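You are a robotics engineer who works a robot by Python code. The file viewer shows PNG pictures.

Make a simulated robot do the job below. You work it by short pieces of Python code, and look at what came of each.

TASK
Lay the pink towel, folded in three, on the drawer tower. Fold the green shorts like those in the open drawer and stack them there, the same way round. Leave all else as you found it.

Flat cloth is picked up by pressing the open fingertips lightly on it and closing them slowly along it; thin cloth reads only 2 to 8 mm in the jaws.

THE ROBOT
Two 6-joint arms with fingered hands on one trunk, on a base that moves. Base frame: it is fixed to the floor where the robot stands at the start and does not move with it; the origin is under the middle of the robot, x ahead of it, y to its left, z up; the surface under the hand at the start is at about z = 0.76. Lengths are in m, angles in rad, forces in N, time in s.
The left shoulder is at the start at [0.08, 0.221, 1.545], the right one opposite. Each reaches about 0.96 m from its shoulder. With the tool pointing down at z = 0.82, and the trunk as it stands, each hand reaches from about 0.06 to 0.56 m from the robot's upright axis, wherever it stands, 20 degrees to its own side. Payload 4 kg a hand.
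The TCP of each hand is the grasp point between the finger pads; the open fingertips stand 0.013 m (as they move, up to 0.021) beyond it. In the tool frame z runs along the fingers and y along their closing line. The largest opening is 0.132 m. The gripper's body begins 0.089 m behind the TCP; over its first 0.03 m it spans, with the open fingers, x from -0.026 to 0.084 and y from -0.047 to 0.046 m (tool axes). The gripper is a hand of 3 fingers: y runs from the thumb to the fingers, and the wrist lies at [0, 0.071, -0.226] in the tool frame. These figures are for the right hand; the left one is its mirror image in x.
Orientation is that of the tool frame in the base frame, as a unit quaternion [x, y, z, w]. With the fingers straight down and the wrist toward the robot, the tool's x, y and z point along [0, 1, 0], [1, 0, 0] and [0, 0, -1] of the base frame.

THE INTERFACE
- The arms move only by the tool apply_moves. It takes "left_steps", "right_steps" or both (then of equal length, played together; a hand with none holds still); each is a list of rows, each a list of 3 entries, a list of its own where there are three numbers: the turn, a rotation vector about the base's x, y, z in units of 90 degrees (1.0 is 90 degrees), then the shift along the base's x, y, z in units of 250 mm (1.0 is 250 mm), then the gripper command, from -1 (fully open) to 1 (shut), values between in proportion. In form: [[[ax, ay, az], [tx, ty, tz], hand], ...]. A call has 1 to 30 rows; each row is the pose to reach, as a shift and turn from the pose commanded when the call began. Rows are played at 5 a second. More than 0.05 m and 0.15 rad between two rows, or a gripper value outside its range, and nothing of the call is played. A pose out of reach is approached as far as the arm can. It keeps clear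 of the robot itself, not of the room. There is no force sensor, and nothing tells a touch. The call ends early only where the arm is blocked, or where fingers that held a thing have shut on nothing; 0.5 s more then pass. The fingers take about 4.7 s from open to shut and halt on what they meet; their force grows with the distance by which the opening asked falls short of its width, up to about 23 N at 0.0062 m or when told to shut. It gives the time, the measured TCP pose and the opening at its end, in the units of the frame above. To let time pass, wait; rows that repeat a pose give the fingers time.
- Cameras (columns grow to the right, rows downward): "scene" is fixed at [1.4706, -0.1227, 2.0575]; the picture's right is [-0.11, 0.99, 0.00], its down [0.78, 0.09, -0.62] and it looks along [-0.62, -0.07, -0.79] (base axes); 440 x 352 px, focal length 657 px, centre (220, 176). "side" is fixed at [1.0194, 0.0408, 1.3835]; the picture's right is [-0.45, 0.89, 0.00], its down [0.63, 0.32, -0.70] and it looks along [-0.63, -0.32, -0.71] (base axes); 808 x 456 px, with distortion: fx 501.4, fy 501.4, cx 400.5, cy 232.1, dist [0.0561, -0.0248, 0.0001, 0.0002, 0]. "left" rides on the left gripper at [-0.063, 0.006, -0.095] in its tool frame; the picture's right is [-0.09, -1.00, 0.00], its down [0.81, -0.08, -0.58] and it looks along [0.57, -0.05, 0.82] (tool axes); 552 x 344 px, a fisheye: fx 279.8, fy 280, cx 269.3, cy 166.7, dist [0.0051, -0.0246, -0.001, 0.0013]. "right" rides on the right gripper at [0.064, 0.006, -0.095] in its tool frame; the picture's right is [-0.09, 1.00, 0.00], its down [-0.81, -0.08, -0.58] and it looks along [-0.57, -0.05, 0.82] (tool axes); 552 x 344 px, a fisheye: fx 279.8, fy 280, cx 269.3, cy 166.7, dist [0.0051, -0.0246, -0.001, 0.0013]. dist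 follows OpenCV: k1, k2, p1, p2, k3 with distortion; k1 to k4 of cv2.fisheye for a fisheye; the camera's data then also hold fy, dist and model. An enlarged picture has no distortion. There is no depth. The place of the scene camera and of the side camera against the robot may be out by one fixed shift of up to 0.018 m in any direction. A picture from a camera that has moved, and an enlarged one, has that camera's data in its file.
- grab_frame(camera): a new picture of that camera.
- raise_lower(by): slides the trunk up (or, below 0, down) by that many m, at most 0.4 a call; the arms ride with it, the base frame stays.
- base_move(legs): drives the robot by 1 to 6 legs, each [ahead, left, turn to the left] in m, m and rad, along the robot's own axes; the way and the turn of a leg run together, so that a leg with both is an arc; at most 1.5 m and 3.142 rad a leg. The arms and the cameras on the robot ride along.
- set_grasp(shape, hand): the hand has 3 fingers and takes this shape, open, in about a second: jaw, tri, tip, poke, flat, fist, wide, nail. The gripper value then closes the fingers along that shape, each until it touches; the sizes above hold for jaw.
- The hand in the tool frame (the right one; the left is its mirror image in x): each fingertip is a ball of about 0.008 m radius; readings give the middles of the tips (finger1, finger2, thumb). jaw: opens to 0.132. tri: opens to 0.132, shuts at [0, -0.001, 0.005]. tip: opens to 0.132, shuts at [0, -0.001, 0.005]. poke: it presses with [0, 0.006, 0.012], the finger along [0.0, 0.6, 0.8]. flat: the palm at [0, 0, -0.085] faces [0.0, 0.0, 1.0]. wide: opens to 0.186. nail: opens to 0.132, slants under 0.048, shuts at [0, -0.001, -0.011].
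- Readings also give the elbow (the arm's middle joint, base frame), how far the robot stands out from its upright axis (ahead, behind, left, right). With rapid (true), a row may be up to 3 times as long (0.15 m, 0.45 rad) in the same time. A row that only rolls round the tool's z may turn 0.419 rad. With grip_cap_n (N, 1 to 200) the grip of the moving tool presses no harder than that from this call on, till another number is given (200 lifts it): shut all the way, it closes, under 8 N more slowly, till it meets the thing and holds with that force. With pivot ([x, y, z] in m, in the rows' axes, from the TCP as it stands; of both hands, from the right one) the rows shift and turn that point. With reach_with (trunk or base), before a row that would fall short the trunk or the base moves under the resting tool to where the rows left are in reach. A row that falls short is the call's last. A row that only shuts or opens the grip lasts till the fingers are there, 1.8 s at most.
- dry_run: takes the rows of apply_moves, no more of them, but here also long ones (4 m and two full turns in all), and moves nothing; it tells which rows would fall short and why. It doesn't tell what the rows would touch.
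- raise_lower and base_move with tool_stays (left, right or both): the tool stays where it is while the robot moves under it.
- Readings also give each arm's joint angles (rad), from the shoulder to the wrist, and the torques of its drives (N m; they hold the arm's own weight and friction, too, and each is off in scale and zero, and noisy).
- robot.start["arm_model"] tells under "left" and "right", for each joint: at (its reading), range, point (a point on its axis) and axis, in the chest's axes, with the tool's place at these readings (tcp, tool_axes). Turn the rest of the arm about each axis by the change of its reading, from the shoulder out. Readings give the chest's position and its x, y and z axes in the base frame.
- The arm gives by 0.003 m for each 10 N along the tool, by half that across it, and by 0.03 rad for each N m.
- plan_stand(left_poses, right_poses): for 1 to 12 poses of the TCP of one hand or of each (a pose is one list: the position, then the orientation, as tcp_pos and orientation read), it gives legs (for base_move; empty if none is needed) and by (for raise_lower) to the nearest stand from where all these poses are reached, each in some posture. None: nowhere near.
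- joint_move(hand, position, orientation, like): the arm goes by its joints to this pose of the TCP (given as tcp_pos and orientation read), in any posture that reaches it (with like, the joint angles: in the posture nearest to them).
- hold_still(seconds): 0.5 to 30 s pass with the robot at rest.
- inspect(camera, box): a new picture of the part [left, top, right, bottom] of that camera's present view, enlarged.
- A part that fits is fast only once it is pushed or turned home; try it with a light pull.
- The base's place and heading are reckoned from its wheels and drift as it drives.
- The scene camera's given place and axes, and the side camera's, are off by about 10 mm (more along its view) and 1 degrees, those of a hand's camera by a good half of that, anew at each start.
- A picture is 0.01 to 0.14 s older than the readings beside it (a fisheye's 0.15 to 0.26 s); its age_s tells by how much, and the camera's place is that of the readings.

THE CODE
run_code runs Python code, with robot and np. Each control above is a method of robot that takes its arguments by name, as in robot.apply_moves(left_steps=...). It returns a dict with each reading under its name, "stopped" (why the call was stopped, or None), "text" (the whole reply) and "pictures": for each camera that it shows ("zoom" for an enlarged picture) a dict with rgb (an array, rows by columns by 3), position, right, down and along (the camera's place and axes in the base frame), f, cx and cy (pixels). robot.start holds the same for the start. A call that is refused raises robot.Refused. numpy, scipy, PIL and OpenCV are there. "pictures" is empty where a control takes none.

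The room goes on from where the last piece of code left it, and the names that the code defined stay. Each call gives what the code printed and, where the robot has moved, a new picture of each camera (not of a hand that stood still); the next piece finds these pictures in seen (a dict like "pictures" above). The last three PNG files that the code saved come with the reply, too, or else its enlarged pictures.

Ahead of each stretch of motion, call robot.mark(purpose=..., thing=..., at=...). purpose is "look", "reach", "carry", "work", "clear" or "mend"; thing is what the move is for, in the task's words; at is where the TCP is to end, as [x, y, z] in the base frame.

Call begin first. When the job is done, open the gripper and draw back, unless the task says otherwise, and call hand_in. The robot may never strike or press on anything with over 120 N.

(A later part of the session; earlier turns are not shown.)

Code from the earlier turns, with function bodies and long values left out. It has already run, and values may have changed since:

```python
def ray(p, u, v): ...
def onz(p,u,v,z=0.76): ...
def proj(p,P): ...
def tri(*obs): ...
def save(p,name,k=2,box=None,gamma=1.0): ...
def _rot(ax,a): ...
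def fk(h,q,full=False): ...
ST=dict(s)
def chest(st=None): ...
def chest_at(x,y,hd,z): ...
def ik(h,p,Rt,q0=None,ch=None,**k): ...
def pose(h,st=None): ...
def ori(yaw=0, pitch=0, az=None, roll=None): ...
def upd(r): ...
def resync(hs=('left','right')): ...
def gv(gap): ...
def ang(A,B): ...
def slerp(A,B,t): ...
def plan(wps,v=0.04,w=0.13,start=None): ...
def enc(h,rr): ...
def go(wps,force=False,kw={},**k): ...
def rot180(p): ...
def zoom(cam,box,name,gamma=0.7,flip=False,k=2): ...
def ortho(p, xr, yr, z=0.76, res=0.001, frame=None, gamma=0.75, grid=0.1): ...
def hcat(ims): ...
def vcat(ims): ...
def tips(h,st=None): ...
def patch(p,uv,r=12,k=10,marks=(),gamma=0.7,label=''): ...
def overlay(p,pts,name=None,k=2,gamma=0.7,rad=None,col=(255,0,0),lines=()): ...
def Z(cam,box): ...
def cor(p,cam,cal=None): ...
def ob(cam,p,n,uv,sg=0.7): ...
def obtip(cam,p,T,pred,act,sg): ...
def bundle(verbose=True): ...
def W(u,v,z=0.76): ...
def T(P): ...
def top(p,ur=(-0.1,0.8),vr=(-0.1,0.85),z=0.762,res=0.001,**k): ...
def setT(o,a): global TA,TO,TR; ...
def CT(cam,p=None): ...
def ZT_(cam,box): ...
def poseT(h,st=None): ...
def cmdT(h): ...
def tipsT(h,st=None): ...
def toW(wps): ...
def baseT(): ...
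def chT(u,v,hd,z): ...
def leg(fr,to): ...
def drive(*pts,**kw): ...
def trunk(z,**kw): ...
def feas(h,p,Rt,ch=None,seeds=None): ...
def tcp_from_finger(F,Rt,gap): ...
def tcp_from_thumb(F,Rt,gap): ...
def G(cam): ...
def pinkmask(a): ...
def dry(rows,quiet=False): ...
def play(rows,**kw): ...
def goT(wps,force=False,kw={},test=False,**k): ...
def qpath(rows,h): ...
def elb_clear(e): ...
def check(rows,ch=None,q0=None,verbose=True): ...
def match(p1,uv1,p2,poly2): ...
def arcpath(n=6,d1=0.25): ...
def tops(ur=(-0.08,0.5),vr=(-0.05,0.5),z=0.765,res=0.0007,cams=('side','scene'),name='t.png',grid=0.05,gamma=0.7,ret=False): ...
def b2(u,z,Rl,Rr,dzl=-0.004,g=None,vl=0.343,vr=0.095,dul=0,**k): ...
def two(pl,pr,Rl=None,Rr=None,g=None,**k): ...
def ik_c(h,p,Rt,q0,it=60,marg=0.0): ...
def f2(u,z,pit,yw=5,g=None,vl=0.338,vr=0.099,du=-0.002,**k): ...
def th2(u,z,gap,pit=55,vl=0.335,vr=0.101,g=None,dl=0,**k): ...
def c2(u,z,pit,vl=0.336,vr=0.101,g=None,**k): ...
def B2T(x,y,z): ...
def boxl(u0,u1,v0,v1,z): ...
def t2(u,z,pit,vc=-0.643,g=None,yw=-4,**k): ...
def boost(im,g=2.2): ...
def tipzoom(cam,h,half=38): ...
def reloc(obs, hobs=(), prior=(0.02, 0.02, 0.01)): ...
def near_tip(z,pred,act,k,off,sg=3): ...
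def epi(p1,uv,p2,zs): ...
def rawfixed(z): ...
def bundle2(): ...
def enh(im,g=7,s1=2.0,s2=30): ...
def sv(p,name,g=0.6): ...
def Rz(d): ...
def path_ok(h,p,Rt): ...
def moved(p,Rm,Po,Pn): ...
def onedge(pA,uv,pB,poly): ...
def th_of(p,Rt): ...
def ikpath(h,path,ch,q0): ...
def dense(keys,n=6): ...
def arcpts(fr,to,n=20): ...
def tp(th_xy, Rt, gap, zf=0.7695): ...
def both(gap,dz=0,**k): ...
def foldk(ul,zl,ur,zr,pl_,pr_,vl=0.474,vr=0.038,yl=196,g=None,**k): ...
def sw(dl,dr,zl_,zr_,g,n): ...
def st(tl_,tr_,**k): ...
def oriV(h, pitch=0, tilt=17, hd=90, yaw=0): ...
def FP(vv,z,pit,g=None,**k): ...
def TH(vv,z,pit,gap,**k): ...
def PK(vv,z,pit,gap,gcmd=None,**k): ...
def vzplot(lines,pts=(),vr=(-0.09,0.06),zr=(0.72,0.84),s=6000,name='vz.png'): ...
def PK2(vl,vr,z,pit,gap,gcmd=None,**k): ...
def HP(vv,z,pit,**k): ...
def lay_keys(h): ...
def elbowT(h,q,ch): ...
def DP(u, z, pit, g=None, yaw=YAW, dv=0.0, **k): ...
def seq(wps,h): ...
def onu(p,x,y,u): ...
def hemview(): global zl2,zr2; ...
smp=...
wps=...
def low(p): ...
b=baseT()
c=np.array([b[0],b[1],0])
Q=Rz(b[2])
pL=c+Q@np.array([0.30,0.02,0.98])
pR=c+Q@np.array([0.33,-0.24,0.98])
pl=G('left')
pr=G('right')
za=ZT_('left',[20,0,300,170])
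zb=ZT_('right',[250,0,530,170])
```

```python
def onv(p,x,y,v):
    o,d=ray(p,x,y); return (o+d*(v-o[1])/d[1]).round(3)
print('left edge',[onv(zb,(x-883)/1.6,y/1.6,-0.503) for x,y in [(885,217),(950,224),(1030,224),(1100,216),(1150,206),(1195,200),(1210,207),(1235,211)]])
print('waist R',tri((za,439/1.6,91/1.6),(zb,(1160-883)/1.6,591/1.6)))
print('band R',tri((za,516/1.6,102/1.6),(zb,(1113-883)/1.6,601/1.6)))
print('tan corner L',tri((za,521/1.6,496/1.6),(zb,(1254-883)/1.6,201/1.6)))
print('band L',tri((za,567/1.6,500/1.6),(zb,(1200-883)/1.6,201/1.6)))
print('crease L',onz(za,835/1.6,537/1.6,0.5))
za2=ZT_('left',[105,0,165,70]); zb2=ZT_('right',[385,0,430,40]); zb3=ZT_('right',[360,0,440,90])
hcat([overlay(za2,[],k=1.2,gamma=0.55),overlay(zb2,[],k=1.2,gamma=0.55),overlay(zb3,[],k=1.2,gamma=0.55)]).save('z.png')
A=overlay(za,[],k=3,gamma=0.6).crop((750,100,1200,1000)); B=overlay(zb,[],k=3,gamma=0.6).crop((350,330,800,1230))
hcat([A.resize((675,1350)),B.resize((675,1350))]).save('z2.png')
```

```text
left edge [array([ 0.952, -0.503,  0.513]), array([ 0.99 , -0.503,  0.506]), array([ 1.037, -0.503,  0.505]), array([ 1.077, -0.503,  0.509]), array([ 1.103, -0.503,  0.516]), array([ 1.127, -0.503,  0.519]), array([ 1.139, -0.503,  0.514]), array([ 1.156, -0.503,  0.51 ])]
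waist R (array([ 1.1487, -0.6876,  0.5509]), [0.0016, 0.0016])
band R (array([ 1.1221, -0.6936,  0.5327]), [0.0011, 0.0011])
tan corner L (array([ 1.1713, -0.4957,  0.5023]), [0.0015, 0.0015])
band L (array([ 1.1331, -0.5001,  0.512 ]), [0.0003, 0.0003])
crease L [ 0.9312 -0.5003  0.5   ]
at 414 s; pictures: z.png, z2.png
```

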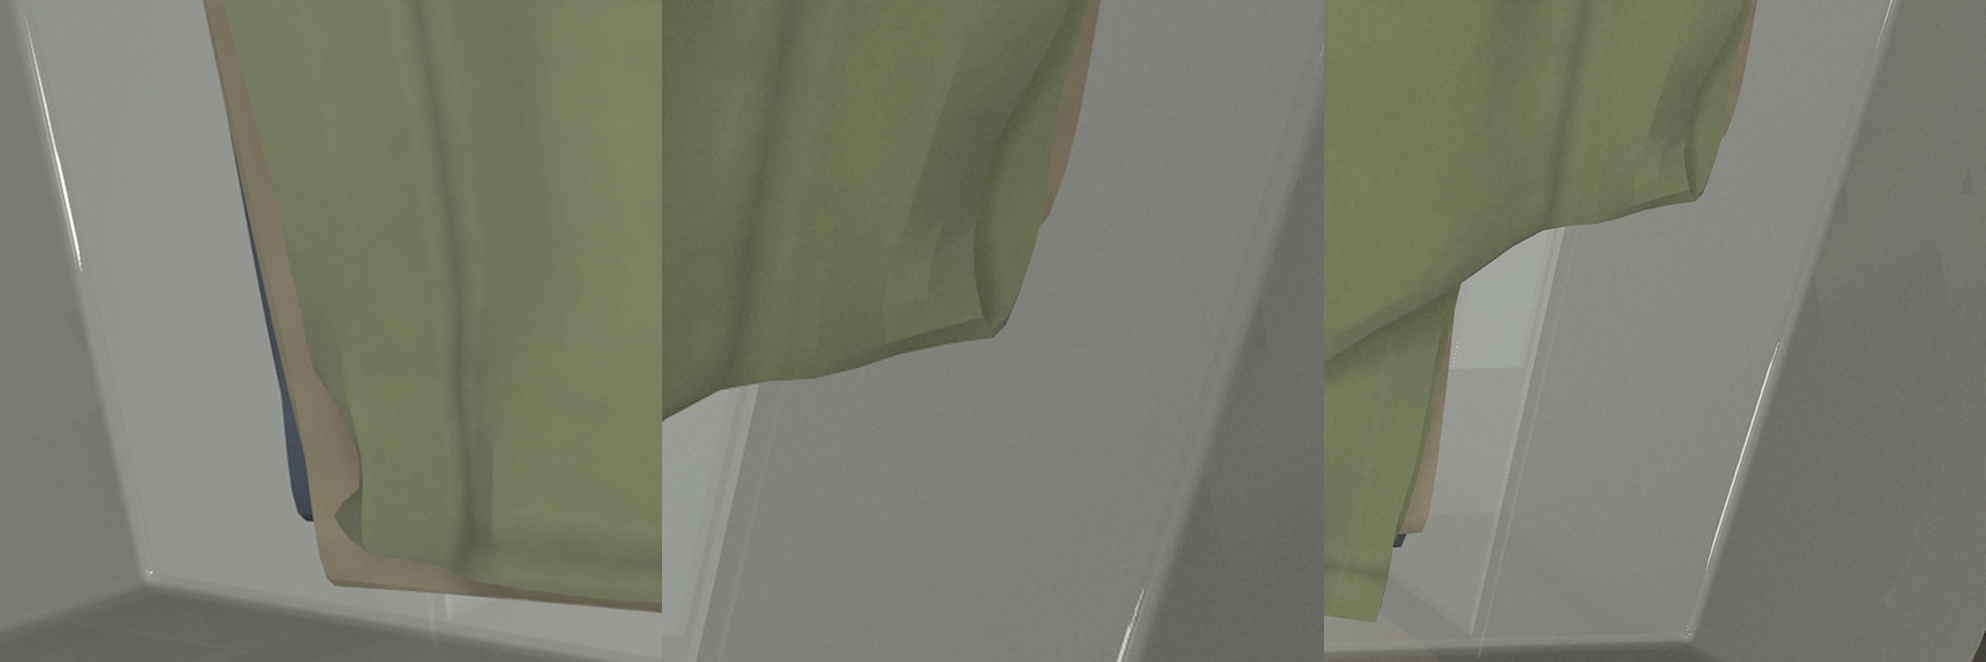

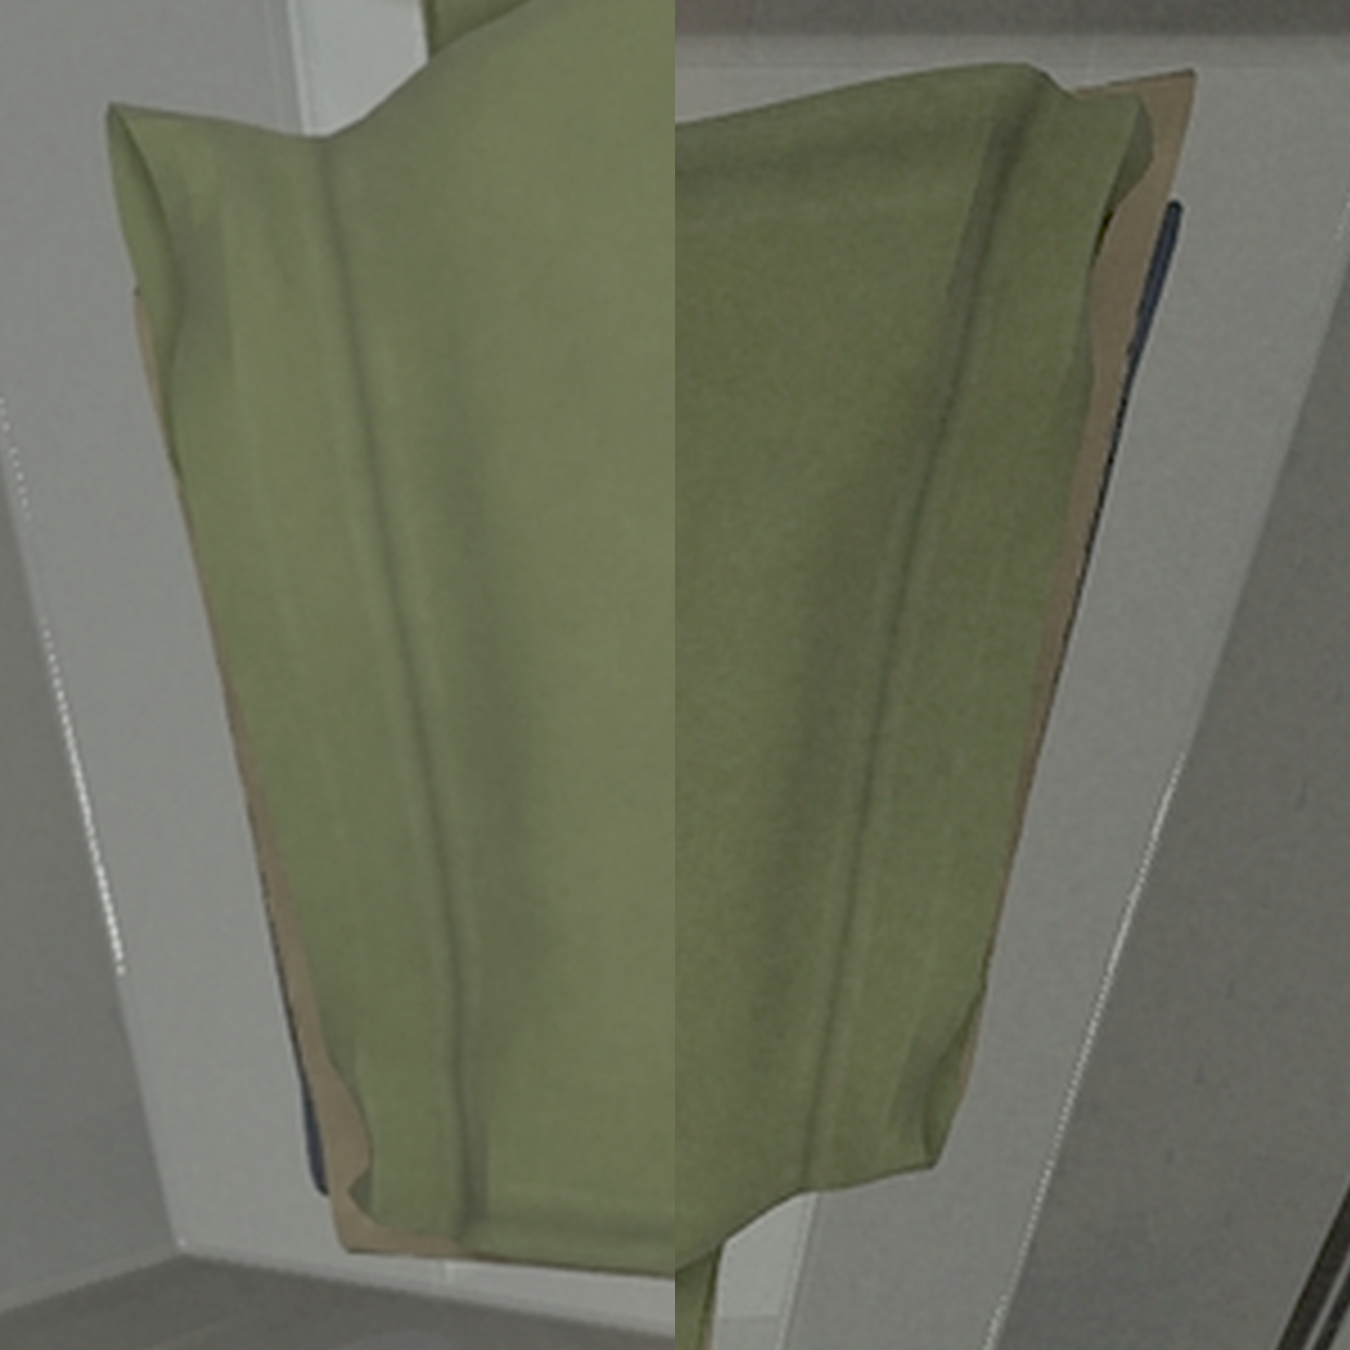

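```python
pL=np.array([1.09,-0.53,0.955]); pR=np.array([1.07,-0.765,0.955])
robot.mark(purpose='clear',thing='green shorts',at=W(*pR).tolist())
r=goT([two(pL,pR,oriV('left',26,4,-3),oriV('right',32,4,-3),-1.0,n=14)])
pl=G('left');pr=G('right')
hcat([overlay(pl,[],k=1.75,gamma=0.6,lines=smp),overlay(pr,[],k=1.75,gamma=0.6,lines=smp)]).save('h.png')
def boxof(p,pts,m=6):
    uv=proj(p,np.array(pts)); return [max(0,uv[:,0].min()-m),max(0,uv[:,1].min()-m),min(552,uv[:,0].max()+m),max(min(344,uv[:,1].max()+m),30)]
pts=[(1.10,-0.48,0.48),(1.21,-0.48,0.48),(1.10,-0.72,0.48),(1.21,-0.72,0.48)]
print(boxof(pl,pts),boxof(pr,pts),pl['position'],pr['position'])
```

```text
left 14 rows; bad [] 0 maxjump 0.05 margin 0.21 elbow 0.168 q [-0.65 -0.09  0.    1.81  0.25 -1.8   1.06]
right 14 rows; bad [] 0 maxjump 0.05 margin 0.13 elbow 0.174 q [ 0.07 -0.06  0.    1.77 -0.02 -1.86 -0.53]
left [ 1.0902 -0.5304  0.9561] err [ 0.0002 -0.0004  0.0011] 0.004 gap 0.1317 t 416.8 tips(tool) [[-0.0114, 0.074, 0.0052], [0.013, 0.0739, 0.0048], [-0.0006, -0.0748, 0.0037]]
right [ 1.0707 -0.7652  0.9562] err [ 0.0007 -0.0002  0.0012] 0.006 gap 0.132 t 416.8 tips(tool) [[0.0121, 0.0733, 0.0068], [-0.0118, 0.0737, 0.0053], [0.0001, -0.0749, 0.0043]]
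[np.float64(303.5297269463118), 0, np.float64(378.67758099115355), np.float64(90.12579213590499)] [np.float64(124.3545476672021), 0, np.float64(205.63240941272397), np.float64(44.34534545902258)] [ 1.0428 -0.584   1.049 ] [ 1.0228 -0.7062  1.0452]
at 417 s; pictures: scene, right, left, side, h.png
```

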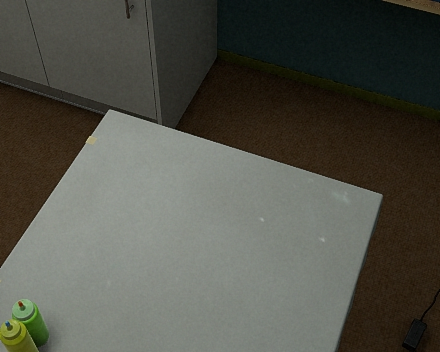

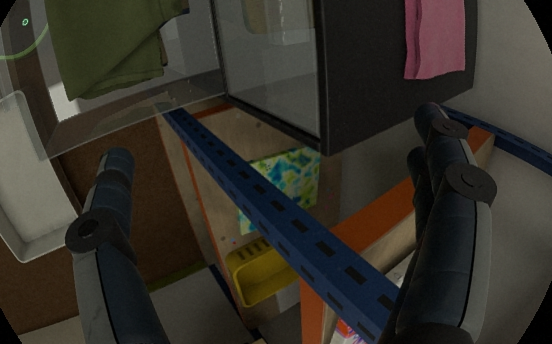

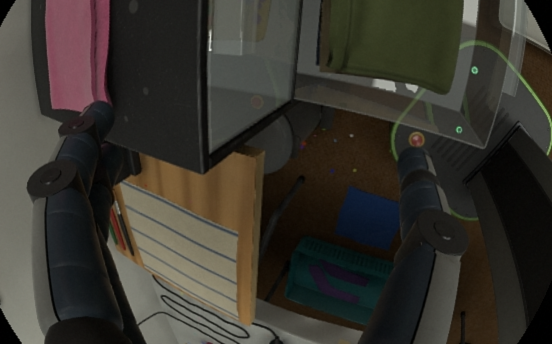

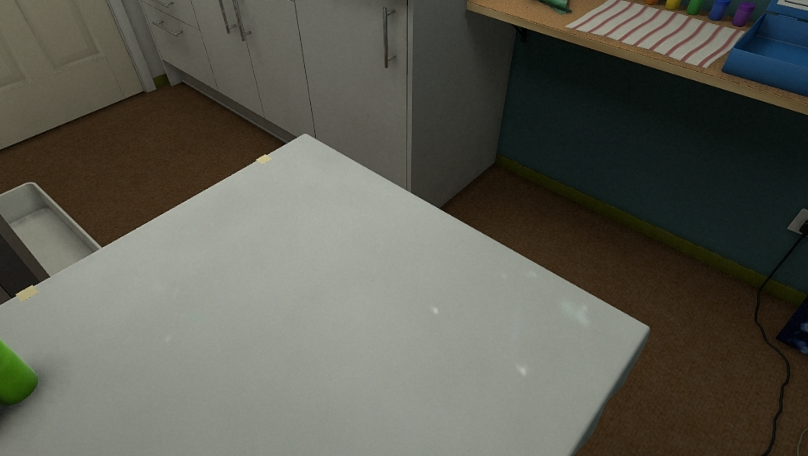

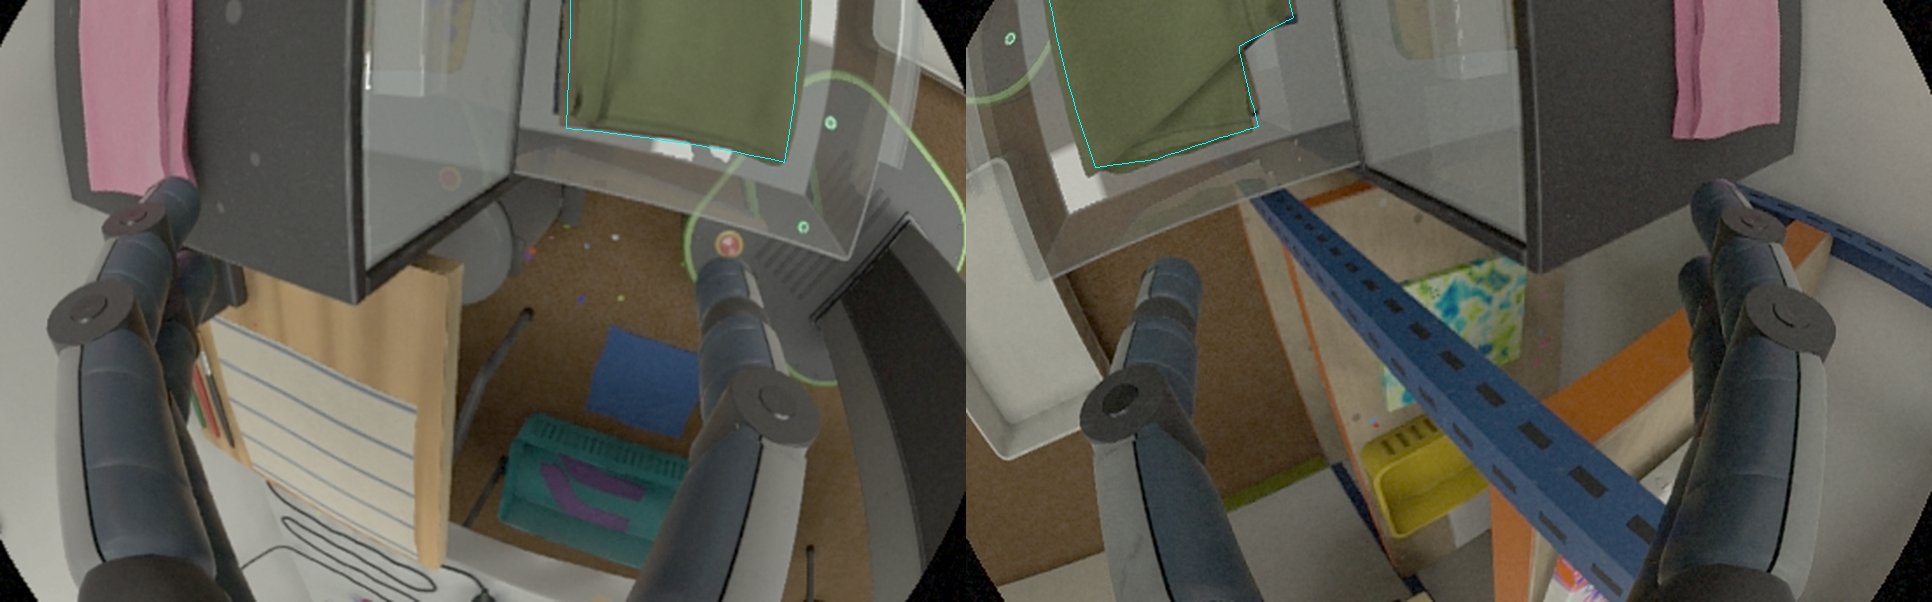

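```python
za3=ZT_('left',[300,0,390,85]); zb3=ZT_('right',[140,0,210,45]); za4=ZT_('left',[260,0,420,30]); zb4=ZT_('right',[110,0,270,30])
hcat([overlay(za3,[],k=1.6,gamma=0.55),overlay(zb3,[],k=1.6,gamma=0.55)]).save('z.png')
hcat([overlay(za4,[],k=1.6,gamma=0.55),overlay(zb4,[],k=1.6,gamma=0.55)]).save('z2.png')
hcat([ortho(za4,(1.05,1.25),(-0.76,-0.46),0.49,0.00035,grid=0.05,gamma=0.55),ortho(zb4,(1.05,1.25),(-0.76,-0.46),0.49,0.00035,grid=0.05,gamma=0.55)]).save('o.png')
```

```text
at 417 s; pictures: z.png, z2.png, o.png
```

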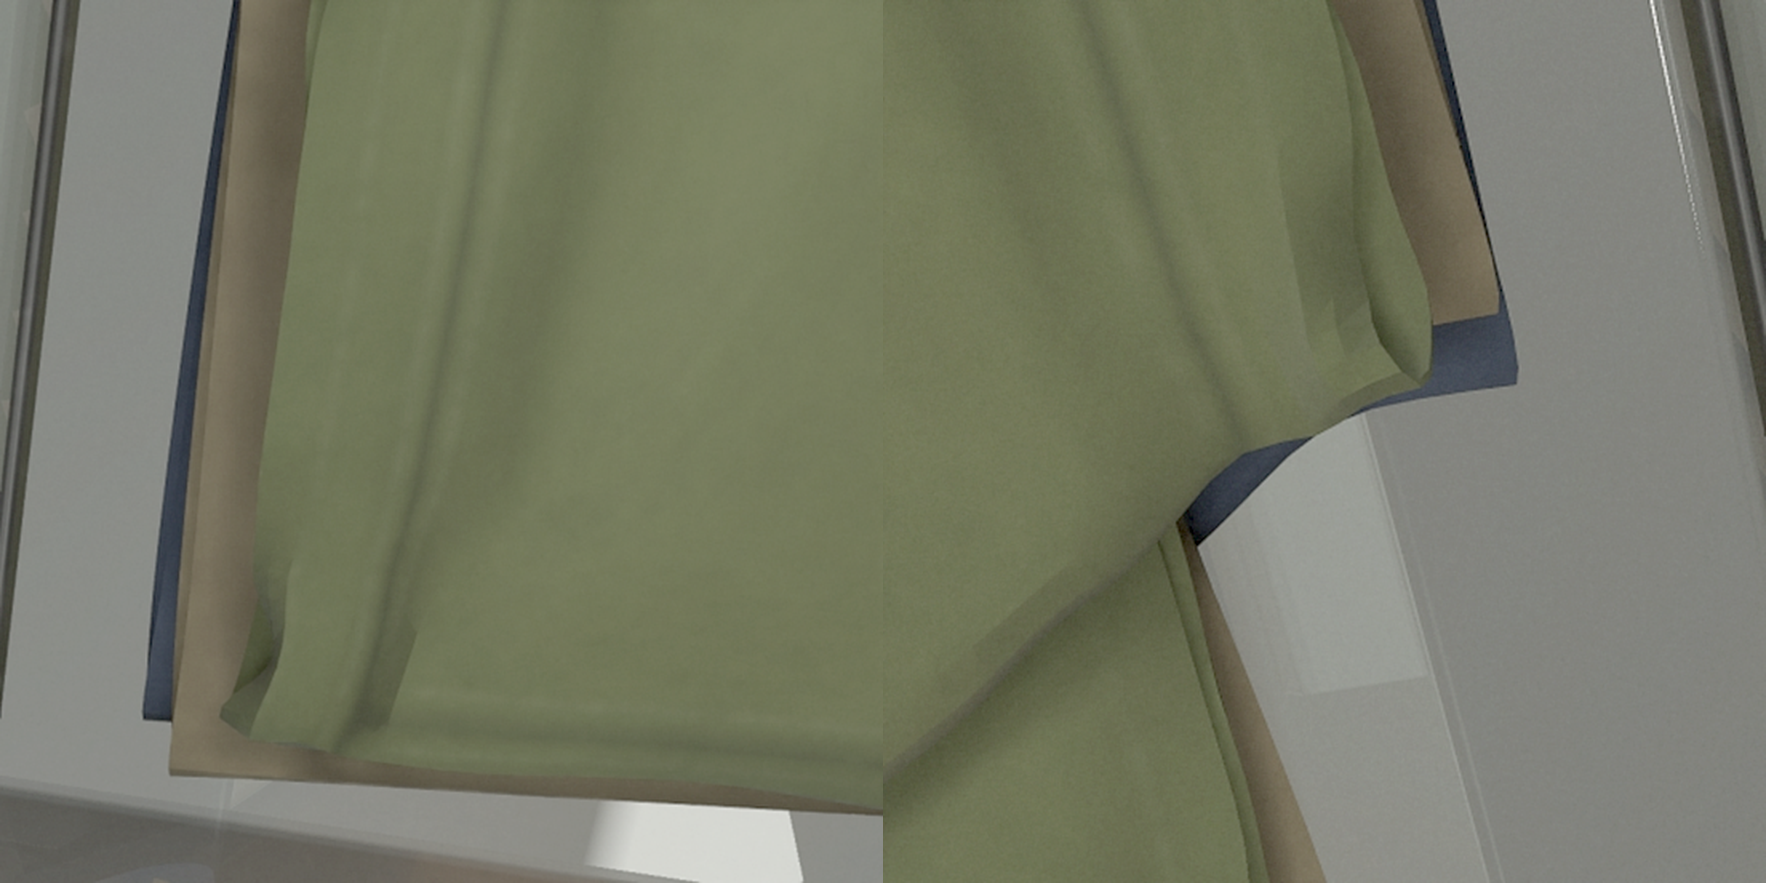

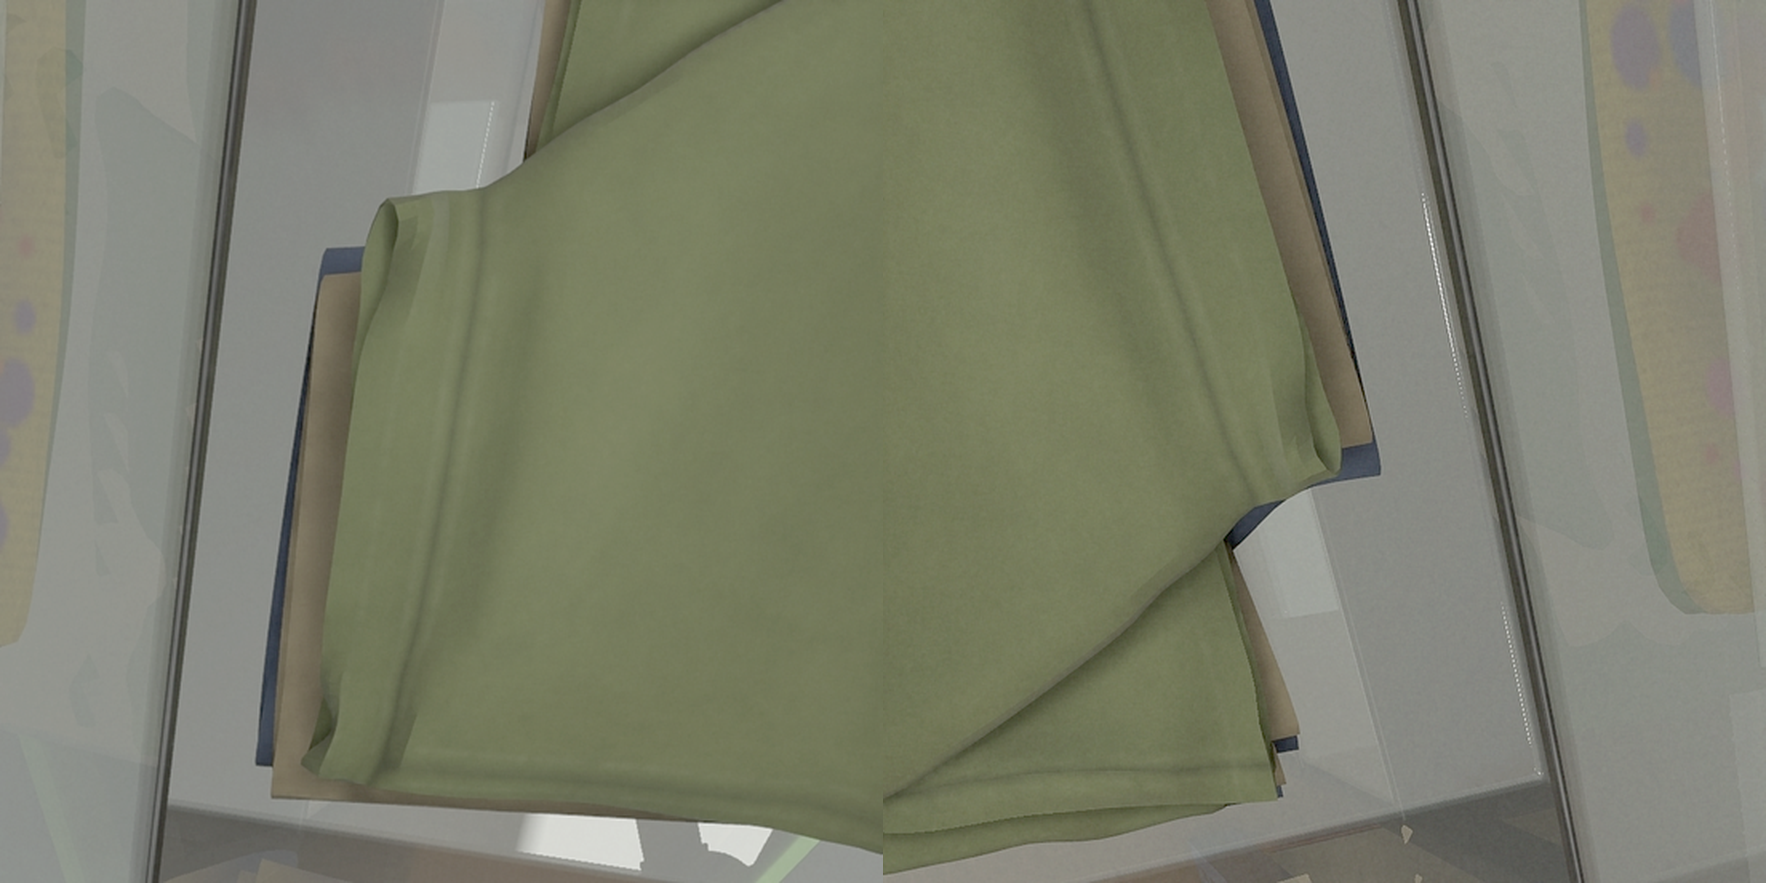

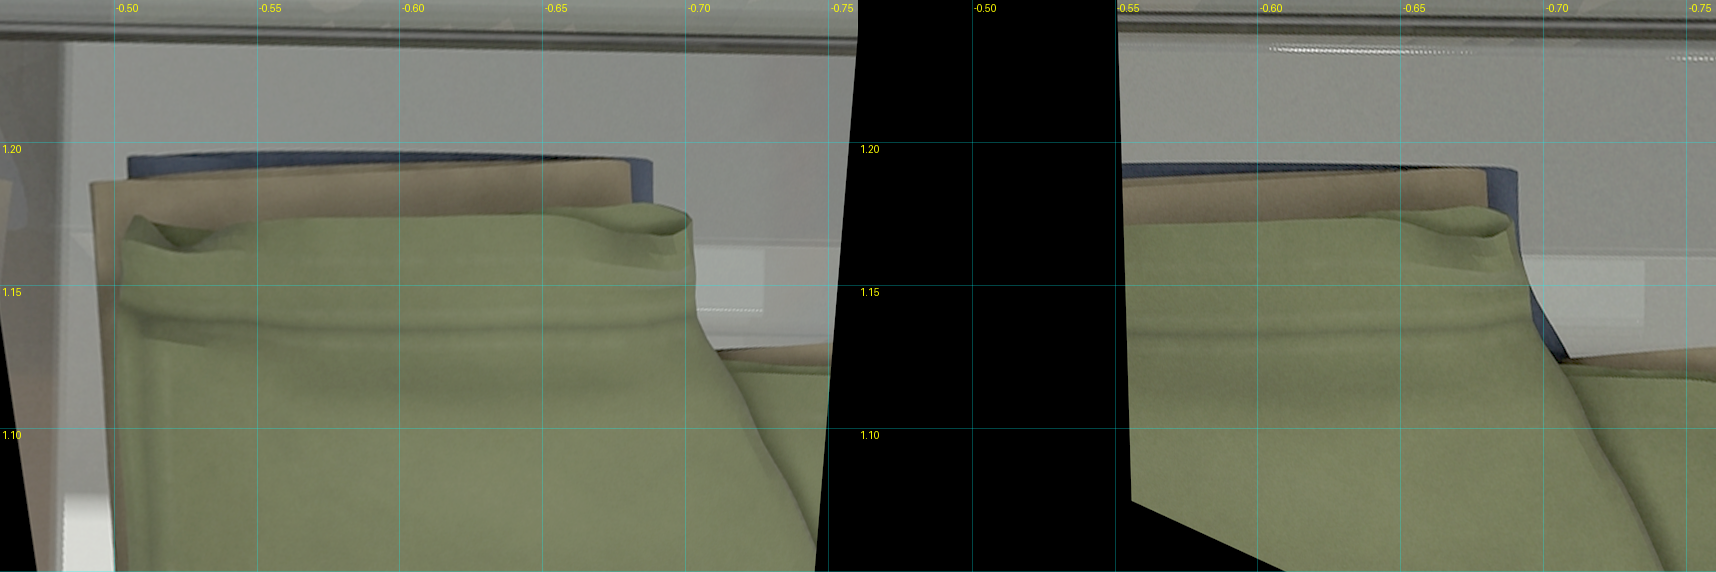

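```python
def oriS(tilt,pit):
    # right hand, thumb on the right (-v), fingers lean toward +v by tilt and toward +u by pit
    return _rot([0,1,0],np.radians(-pit))@_rot([1,0,0],np.radians(tilt))@ori(90,0,0)
print(oriS(28,15).round(2))
def S(u,vv,z,tilt,pit,gap): Rt=oriS(tilt,pit); return (tcp_from_thumb((u,vv,z),Rt,gap),Rt)
def corners(p,Rt,gap):
    C=[(x,y,z) for x in(-0.028,0.028) for y in(-0.047,0.047) for z in(-0.089,-0.138)]+[(-0.046,y,z) for y in(-0.02,0.02) for z in(-0.10,-0.138)]+[(0.085,y,z) for y in(-0.012,0.022) for z in(-0.089,-0.12)]
    C+=[(x,s*(gap/2+0.03),-0.04) for x in(-0.02,0.02) for s in(-1,1)]
    return p+np.array(C)@Rt.T
keys=[S(1.10,-0.73,0.60,15,20,0.08),S(1.128,-0.755,0.51,20,15,0.08),S(1.131,-0.72,0.484,28,12,0.08),S(1.131,-0.665,0.484,32,12,0.06),S(1.135,-0.66,0.52,35,18,0.05),S(1.16,-0.66,0.52,35,30,0.05),S(1.12,-0.66,0.58,35,25,0.02)]
b=baseT()
for p,Rt in keys:
    C=corners(p,Rt,0.07); w=p+Rt@np.array([0,0.071,-0.226]); print(p.round(3),'umax',C[:,0].max().round(3),'vmin',C[:,1].min().round(3),'zmin',C[:,2].min().round(3),'wrist',w.round(3))
for cz in (1.24,1.28,1.32,1.36):
    ch=chT(b[0],b[1],b[2],cz)
    print(cz,ikpath('right',dense(keys,4),ch,[0,0,0,1.2,0,-1.0,-2.2]),feas('right',*keys[3],ch,[[0,0,0,1.2,0,-1.0,-2.2]]))
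```

```text
[[-0.97 -0.12  0.23]
 [ 0.    0.88  0.47]
 [-0.26  0.45 -0.85]]
[ 1.095 -0.684  0.615] umax 1.106 vmin -0.765 zmin 0.629 wrist [ 1.014 -0.673  0.837]
[ 1.123 -0.71   0.529] umax 1.145 vmin -0.802 zmin 0.539 wrist [ 1.062 -0.721  0.758]
[ 1.126 -0.678  0.51 ] umax 1.154 vmin -0.785 zmin 0.51 wrist [ 1.077 -0.722  0.737]
[ 1.126 -0.634  0.507] umax 1.156 vmin -0.747 zmin 0.502 wrist [ 1.078 -0.693  0.731]
[ 1.128 -0.634  0.541] umax 1.15 vmin -0.752 zmin 0.531 wrist [ 1.058 -0.706  0.756]
[ 1.149 -0.634  0.539] umax 1.168 vmin -0.752 zmin 0.525 wrist [ 1.036 -0.706  0.735]
[ 1.114 -0.646  0.592] umax 1.134 vmin -0.764 zmin 0.58 wrist [ 1.019 -0.718  0.797]
1.24 (0, 0.81, 0.151, 0.13, array([-0.2 , -0.16,  0.  ,  1.76, -0.36, -1.18, -1.68]), array([-0.08, -0.09,  0.  ,  1.58,  0.09, -1.05, -1.96])) (True, np.float64(0.98), array([-0.2 ,  0.1 ,  0.  ,  1.16, -0.09, -1.02, -1.78]))
1.28 (0, 0.9, 0.154, 0.15, array([-0.2 , -0.14,  0.  ,  1.63, -0.38, -1.07, -1.64]), array([-0.08, -0.07,  0.  ,  1.43,  0.1 , -0.93, -1.97])) (True, np.float64(0.9), array([-0.2 ,  0.17,  0.  ,  0.94, -0.1 , -0.87, -1.76]))
1.32 (0, 0.57, 0.161, 0.19, array([-0.2 , -0.12,  0.  ,  1.48, -0.41, -0.96, -1.58]), array([-0.08, -0.02,  0.  ,  1.26,  0.11, -0.8 , -1.99])) (True, np.float64(0.57), array([-0.2 ,  0.29,  0.  ,  0.61, -0.13, -0.67, -1.73]))
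1.36 (9, 0.3, 0.171, 0.32, array([-0.2 , -0.07,  0.  ,  1.31, -0.45, -0.85, -1.51]), array([-0.08,  0.04,  0.  ,  1.05,  0.13, -0.66, -2.01])) (False, np.float64(0.3), array([-0.21,  0.39,  0.  ,  0.33, -0.21, -0.48, -1.63]))
at 417 s; pictures: none, as the robot has not moved
```

```python
b=baseT(); c=np.array([b[0],b[1],0]); Q=Rz(b[2])
pL=c+Q@np.array([0.23,0.13,0.99]); RLp=oriV('left',30,4,b[2])
print(pL,path_ok('left',pL,RLp))
pR,RRp=S(1.075,-0.745,0.85,15,20,0.08)
robot.mark(purpose='mend',thing='green shorts (tucked waistband)',at=W(1.126,-0.634,0.507).tolist())
r=goT([{'left':(pL,RLp,None),'right':(pR,RRp,gv(0.08)),'w':0.145}])
print(T(ST['left_elbow']),tipsT('left'))
if r is not None and not r.get('bad'):
    trunk(1.30)
    p,Rt=S(1.128,-0.762,0.512,18,14,0.08)
    r=goT([{'right':(p,Rt,None),'v':0.025}])
    pr=G('right'); overlay(pr,[],k=2.4,gamma=0.5).save('h.png')
```

```text
[ 0.9926 -0.3455  0.99  ] (np.int64(0), np.float64(0.22), np.float64(0.162), array([-0.65, -0.73,  0.  ,  2.34,  0.15, -1.72,  0.63]))
left 12 rows; bad [] 0 maxjump 0.06 margin 0.18 elbow 0.161 q [-0.65 -0.73  0.    2.34  0.15 -1.72  0.63]
right 12 rows; bad [] 0 maxjump 0.11 margin 0.2 elbow 0.144 q [-0.15 -0.19  0.    1.61 -0.37 -0.99 -1.67]
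left [ 0.9921 -0.3451  0.9919] err [-0.0004  0.0005  0.0019] 0.002 gap 0.1317 t 419.8 tips(tool) [[-0.0114, 0.074, 0.0052], [0.013, 0.0739, 0.0048], [-0.0006, -0.0748, 0.0037]]
right [ 1.0695 -0.6983  0.8671] err [-0.      0.0003  0.002 ] 0.003 gap 0.0789 t 419.8 tips(tool) [[0.0114, 0.047, 0.0066], [-0.0119, 0.0469, 0.0063], [-0.0005, -0.0465, 0.0052]]
[0.8034 0.001  1.247 ] [[ 1.0462 -0.3851  1.0252]
 [ 1.0576 -0.3636  1.024 ]
 [ 0.9355 -0.3178  0.9513]]
chest [0.9029, -1.1071, 1.3006] None
right 5 rows; bad [] 0 maxjump 0.15 margin 0.97 elbow 0.158 q [-0.13  0.14  0.    1.   -0.39 -0.83 -1.63]
right [ 1.1244 -0.7166  0.5297] err [ 0.0008 -0.0001 -0.0002] 0.003 gap 0.0812 t 425.0 tips(tool) [[0.0121, 0.0476, 0.0058], [-0.0118, 0.0476, 0.006], [0.0002, -0.0485, 0.0043]]
at 425 s; pictures: scene, right, left, side, h.png
```

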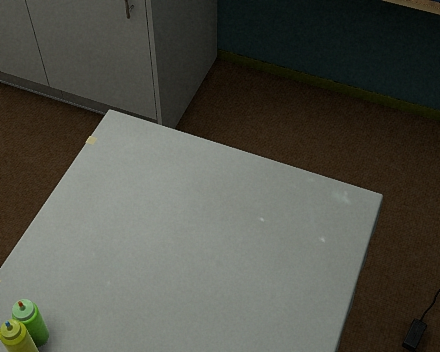

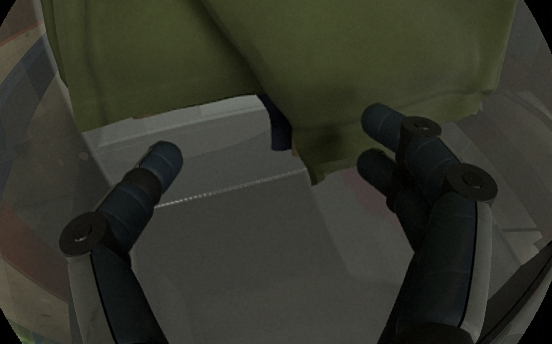

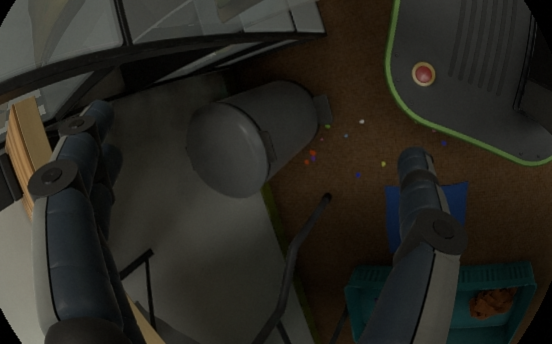

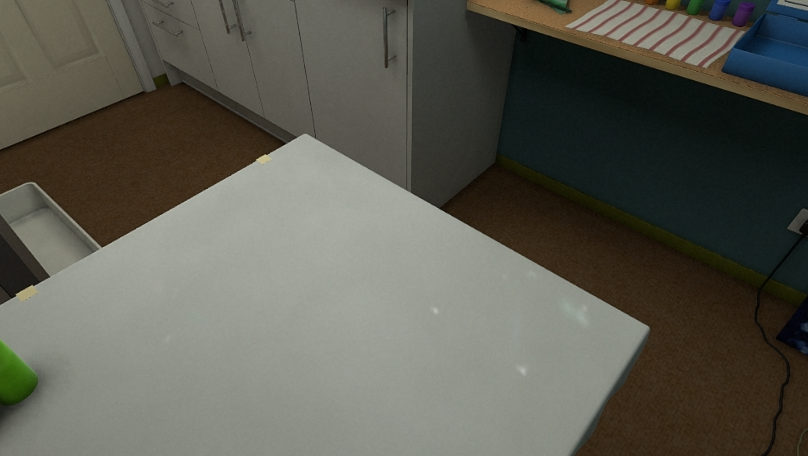

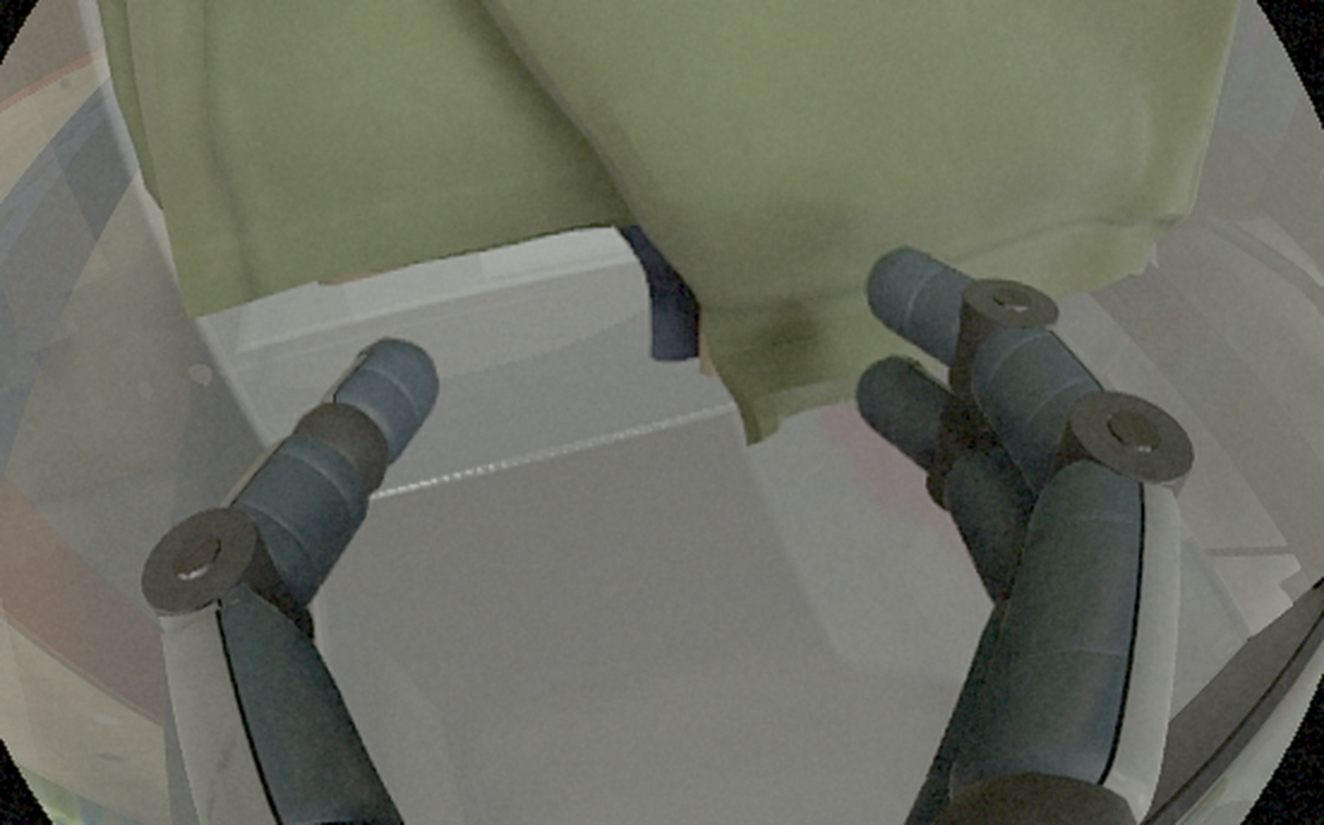

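```python
zq=ZT_('right',[235,65,365,195]); overlay(zq,[],k=2,gamma=0.4).save('z.png')
print(pr['position'])
k=2.4
print('waist R',tri((pr,750/k,444/k),(zb3,(1424-883)/1.6,385/1.6)))
print('band R',tri((pr,697/k,300/k),(zb3,(1243-883)/1.6,452/1.6)))
print('tan corner',tri((pr,702/k,373/k),(zb3,(1499-883)/1.6,315/1.6)))
print('blue corner',tri((pr,652/k,358/k),(zb3,(1517-883)/1.6,384/1.6)))
print('hem outer',tri((pr,192/k,317/k),(zb4,(1277-883)/1.6,801/1.6)))
print('hem line',[onz(pr,x/k,y/k,0.49).round(3) for x,y in [(400,268),(520,238),(610,227)]])
print('leaf edge',[onz(pr,x/k,y/k,0.50).round(3) for x,y in [(490,10),(560,105),(630,205),(697,295)]])
```

```text
[ 1.0397 -0.7431  0.6063]
waist R (array([ 1.1638, -0.6895,  0.5227]), [0.001, 0.001])
band R (array([ 1.1354, -0.6957,  0.501 ]), [0.0005, 0.0005])
tan corner (array([ 1.1959, -0.6782,  0.4693]), [0.0011, 0.0011])
blue corner (array([ 1.2013, -0.6892,  0.4524]), [0.0009, 0.0009])
hem outer (array([ 1.11  , -0.8002,  0.498 ]), [0.0008, 0.0008])
hem line [array([ 1.118, -0.757,  0.49 ]), array([ 1.117, -0.731,  0.49 ]), array([ 1.119, -0.712,  0.49 ])]
leaf edge [array([ 1.066, -0.732,  0.5  ]), array([ 1.085, -0.722,  0.5  ]), array([ 1.108, -0.71 ,  0.5  ]), array([ 1.134, -0.695,  0.5  ])]
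at 425 s; pictures: z.png
```

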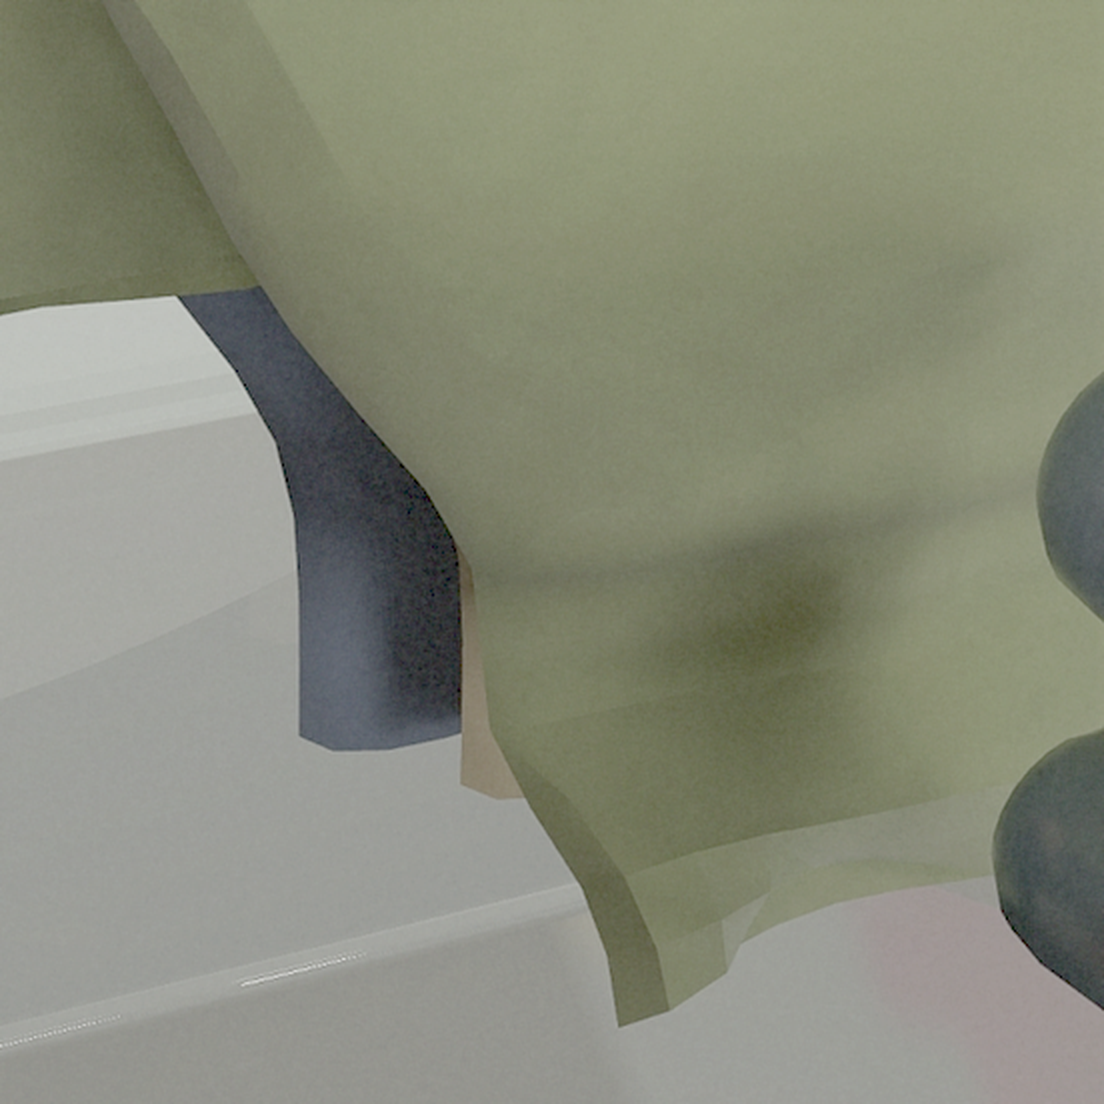

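```python
def SW(u,vv,z,tilt,pit,gap,gcmd=None,**k):
    p,Rt=S(u,vv,z,tilt,pit,gap); C=corners(p,Rt,gap)
    print(p.round(3),'umax',C[:,0].max().round(3),'vmin',C[:,1].min().round(3),'zmin',C[:,2].min().round(3))
    return {'right':(p,Rt,gv(gap) if gcmd is None else gcmd),**k}
wps=[SW(1.133,-0.728,0.489,27,9,0.08,v=0.015),SW(1.133,-0.705,0.4855,30,9,0.08,v=0.012),SW(1.133,-0.668,0.4855,32,9,0.08,v=0.009),SW(1.133,-0.655,0.50,34,11,0.075,v=0.009),SW(1.131,-0.648,0.53,36,15,0.07,v=0.01)]
r=goT(wps)
print(tipsT('right'))
pr=G('right'); zq=ZT_('right',[110,20,430,260]); overlay(zq,[],k=2.2,gamma=0.45).save('z.png')
```

```text
[ 1.129 -0.686  0.514] umax 1.162 vmin -0.79 zmin 0.515
[ 1.129 -0.664  0.513] umax 1.162 vmin -0.774 zmin 0.509
[ 1.128 -0.628  0.514] umax 1.162 vmin -0.741 zmin 0.508
[ 1.127 -0.618  0.528] umax 1.159 vmin -0.735 zmin 0.52
[ 1.124 -0.614  0.558] umax 1.15 vmin -0.734 zmin 0.547
right 15 rows; bad [] 0 maxjump 0.09 margin 0.73 elbow 0.217 q [-0.21  0.08  0.    1.12  0.   -0.94 -1.82]
right [ 1.1231 -0.615   0.557 ] err [-0.0005 -0.0006 -0.0007] 0.004 gap 0.0709 t 428.6 tips(tool) [[0.0123, 0.0429, 0.0053], [-0.0125, 0.0429, 0.0048], [-0.0001, -0.0447, 0.0041]]
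[[ 1.1058 -0.5772  0.574 ]
 [ 1.1297 -0.5774  0.5807]
 [ 1.1308 -0.6489  0.5285]]
at 429 s; pictures: scene, right, side, z.png
```

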